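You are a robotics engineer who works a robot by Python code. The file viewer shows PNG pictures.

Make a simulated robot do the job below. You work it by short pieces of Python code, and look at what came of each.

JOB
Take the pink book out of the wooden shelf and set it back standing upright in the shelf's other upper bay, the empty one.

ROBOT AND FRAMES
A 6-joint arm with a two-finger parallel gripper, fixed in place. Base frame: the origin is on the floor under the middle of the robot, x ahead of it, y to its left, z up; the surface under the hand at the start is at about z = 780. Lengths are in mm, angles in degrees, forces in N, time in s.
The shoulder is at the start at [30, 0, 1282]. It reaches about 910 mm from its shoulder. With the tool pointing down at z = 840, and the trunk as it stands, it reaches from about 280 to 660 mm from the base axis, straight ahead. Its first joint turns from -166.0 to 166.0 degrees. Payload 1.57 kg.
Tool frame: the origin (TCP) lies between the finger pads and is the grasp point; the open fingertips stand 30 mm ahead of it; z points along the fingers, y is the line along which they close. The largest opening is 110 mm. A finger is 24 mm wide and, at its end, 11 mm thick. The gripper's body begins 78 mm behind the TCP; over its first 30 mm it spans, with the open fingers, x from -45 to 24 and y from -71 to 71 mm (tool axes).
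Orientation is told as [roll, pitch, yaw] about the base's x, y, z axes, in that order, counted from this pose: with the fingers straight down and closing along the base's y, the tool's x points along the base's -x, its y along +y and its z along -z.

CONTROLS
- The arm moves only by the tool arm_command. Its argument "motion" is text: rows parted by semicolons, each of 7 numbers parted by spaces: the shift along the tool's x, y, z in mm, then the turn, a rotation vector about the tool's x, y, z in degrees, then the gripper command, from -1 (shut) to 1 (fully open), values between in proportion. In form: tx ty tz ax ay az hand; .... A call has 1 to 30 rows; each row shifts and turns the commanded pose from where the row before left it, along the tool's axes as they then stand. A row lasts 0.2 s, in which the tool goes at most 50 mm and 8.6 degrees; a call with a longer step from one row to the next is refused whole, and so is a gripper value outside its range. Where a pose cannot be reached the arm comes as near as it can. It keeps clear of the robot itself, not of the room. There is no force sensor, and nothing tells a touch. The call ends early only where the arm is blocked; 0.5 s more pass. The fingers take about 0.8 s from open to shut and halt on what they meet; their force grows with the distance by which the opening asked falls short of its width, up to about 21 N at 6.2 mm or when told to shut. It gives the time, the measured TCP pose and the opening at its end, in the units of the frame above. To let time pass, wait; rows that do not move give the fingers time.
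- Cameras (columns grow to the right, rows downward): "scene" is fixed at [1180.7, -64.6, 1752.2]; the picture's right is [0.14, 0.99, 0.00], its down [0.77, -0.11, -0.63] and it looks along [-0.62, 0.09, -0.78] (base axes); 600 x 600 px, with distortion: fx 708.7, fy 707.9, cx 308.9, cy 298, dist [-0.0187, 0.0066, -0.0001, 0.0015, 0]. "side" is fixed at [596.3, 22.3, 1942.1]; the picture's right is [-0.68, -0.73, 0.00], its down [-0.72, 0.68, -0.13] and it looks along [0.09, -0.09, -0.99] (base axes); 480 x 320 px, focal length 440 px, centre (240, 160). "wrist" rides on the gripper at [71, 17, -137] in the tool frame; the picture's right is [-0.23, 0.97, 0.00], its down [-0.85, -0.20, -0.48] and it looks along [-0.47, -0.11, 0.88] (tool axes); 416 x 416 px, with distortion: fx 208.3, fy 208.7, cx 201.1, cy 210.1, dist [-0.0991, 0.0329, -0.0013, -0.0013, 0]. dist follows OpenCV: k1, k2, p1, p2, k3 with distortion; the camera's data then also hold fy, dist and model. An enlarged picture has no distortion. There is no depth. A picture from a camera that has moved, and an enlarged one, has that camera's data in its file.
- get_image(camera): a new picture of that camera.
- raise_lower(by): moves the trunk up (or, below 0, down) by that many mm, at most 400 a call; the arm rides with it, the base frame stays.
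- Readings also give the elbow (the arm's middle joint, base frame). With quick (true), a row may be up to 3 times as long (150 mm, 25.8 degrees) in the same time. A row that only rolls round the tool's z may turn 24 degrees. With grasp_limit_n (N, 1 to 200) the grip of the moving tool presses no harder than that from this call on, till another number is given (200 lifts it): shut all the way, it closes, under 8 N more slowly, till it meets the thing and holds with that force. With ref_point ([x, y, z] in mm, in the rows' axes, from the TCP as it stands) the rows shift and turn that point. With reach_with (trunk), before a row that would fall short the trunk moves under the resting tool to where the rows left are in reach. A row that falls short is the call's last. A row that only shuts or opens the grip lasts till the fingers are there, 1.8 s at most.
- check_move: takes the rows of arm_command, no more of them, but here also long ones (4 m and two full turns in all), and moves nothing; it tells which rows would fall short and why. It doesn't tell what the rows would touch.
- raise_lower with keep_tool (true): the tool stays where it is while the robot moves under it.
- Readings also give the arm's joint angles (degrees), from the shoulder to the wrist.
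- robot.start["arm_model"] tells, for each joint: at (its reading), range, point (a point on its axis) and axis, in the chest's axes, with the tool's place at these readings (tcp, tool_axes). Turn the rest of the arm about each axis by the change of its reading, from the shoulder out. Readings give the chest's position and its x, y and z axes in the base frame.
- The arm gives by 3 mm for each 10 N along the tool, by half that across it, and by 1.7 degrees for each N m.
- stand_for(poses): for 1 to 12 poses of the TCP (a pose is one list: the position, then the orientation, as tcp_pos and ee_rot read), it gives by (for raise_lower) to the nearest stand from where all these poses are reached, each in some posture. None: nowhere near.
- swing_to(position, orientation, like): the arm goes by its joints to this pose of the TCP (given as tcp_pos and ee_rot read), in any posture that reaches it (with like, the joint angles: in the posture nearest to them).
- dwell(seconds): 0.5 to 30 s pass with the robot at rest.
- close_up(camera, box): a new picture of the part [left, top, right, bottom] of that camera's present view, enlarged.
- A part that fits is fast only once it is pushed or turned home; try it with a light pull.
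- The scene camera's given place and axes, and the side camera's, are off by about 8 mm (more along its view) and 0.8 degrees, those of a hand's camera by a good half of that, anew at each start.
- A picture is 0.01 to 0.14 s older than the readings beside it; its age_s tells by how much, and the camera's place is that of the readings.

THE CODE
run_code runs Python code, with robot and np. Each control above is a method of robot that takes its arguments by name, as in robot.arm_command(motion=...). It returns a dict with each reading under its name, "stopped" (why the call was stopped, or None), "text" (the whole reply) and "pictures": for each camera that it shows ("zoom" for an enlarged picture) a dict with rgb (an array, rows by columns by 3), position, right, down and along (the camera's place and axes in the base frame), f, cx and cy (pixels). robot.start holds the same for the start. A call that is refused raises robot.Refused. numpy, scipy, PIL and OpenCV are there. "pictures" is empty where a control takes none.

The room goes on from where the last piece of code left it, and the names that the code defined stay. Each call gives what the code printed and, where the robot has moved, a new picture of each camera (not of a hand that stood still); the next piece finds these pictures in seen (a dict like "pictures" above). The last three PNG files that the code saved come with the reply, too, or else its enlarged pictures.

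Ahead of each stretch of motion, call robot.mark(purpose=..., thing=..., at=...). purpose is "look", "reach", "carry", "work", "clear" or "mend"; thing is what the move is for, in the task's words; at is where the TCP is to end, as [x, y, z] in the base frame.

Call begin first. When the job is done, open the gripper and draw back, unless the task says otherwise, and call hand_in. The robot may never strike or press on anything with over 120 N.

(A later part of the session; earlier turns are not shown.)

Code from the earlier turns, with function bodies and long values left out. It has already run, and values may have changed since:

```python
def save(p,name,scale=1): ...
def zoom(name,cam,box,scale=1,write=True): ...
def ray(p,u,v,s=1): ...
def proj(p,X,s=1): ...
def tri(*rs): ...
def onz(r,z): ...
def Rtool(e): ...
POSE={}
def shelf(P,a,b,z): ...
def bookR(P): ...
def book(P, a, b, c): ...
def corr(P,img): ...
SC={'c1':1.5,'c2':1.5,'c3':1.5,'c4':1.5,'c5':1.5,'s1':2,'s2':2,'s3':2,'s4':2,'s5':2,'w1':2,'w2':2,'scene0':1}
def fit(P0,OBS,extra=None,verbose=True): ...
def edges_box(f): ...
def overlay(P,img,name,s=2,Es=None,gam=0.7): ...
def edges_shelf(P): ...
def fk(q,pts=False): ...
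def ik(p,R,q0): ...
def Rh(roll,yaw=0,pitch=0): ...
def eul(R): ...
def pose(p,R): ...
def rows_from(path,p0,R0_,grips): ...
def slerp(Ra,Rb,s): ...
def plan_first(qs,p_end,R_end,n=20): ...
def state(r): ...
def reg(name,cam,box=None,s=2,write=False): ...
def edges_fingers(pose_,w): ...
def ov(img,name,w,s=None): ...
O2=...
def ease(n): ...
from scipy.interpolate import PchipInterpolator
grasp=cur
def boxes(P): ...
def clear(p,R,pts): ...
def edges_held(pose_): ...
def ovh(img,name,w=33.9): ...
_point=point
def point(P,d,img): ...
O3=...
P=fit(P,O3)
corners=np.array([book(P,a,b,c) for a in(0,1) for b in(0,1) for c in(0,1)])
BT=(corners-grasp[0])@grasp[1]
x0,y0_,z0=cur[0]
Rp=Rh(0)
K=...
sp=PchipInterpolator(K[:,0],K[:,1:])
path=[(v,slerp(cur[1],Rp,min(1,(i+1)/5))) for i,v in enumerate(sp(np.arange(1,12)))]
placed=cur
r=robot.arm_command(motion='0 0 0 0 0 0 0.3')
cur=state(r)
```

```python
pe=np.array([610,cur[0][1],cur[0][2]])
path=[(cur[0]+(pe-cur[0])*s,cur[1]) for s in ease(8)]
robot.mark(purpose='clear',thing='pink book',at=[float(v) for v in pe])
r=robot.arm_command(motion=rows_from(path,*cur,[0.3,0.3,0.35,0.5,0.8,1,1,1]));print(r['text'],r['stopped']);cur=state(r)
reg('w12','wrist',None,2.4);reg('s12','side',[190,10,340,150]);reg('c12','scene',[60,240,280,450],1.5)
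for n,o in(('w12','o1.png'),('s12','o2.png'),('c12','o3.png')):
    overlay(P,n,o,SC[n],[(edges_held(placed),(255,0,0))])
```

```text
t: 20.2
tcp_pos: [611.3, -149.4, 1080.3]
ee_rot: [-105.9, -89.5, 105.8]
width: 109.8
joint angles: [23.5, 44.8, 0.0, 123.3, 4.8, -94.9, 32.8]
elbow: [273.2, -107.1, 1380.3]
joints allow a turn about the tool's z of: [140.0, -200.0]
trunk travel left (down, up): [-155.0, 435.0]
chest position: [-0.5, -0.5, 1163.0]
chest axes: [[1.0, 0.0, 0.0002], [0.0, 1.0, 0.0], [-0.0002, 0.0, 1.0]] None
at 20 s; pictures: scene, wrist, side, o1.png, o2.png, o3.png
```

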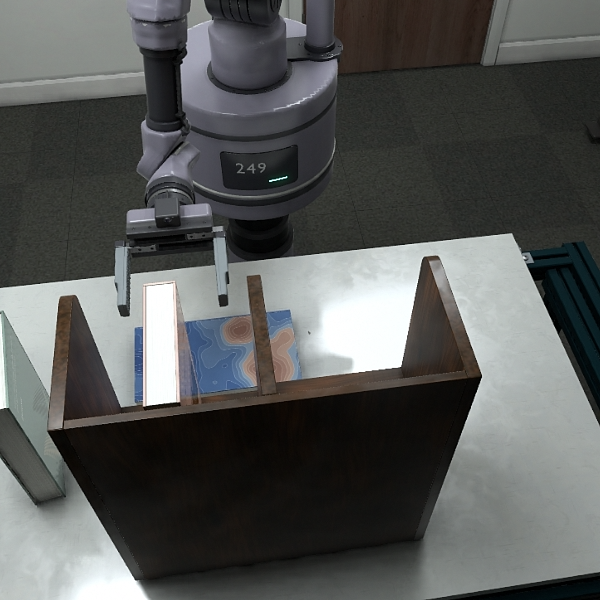

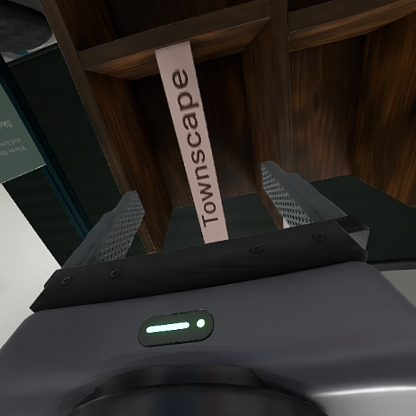

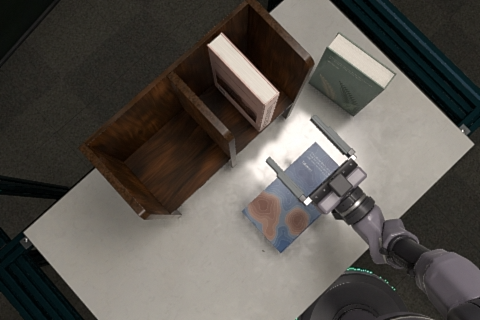

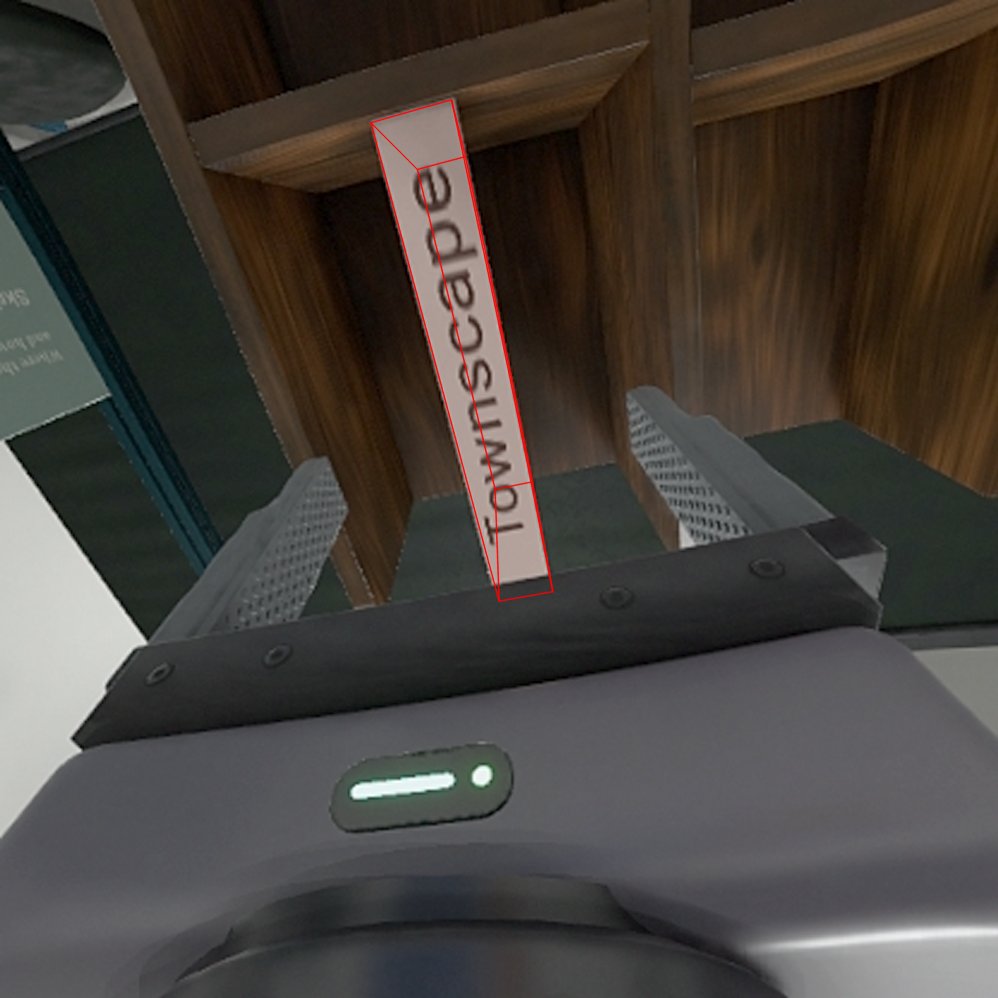

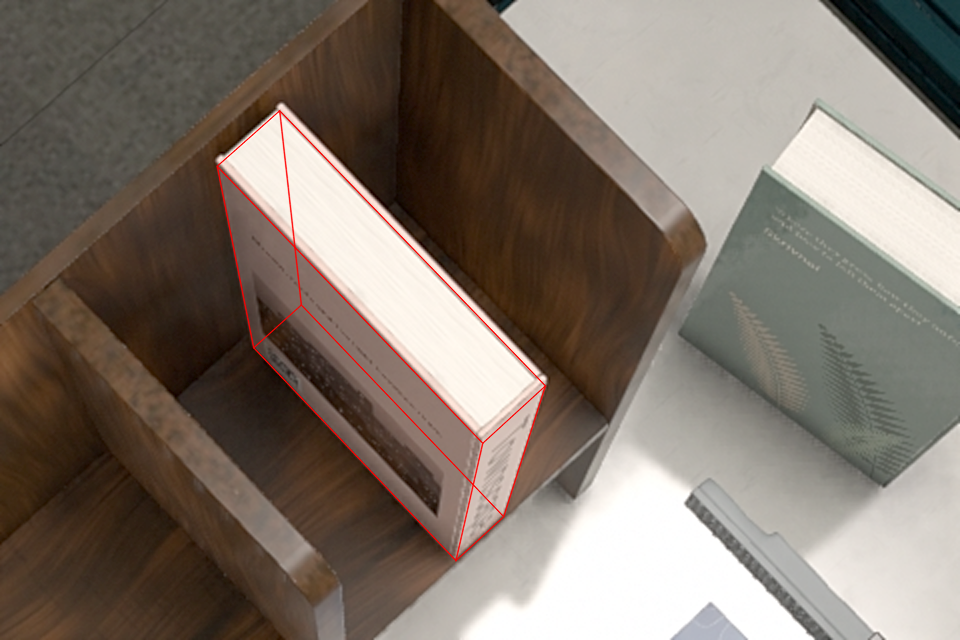

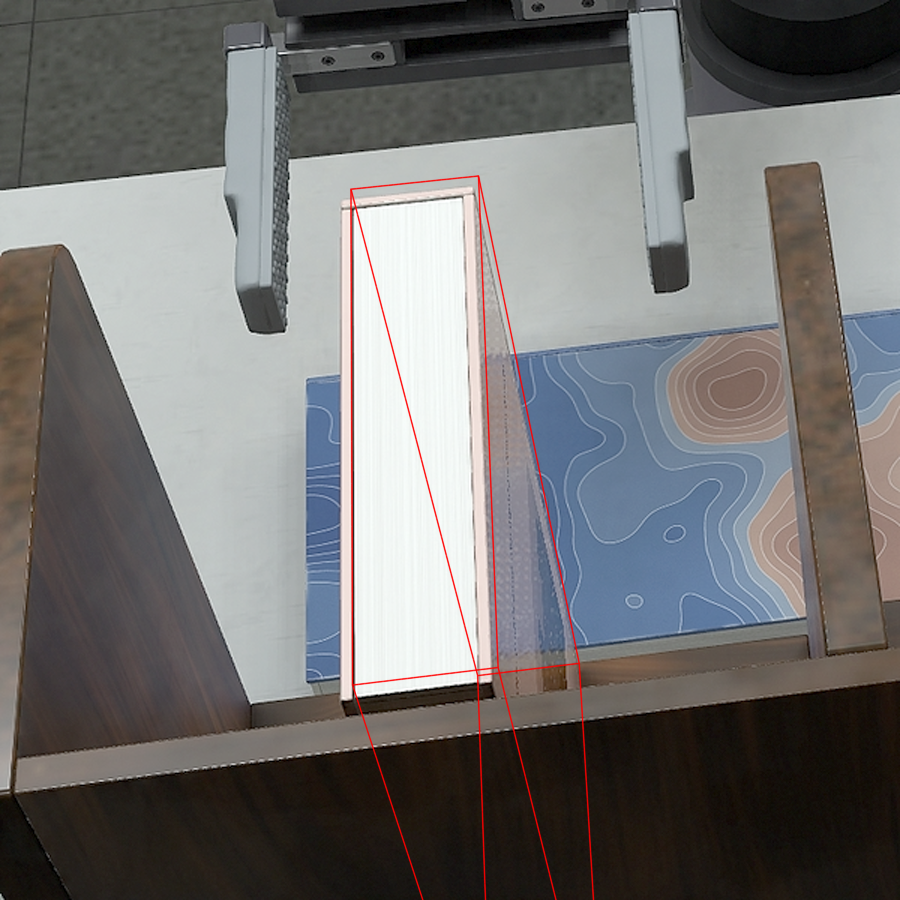

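Request:
hand_in()

```text
Handed in.
```

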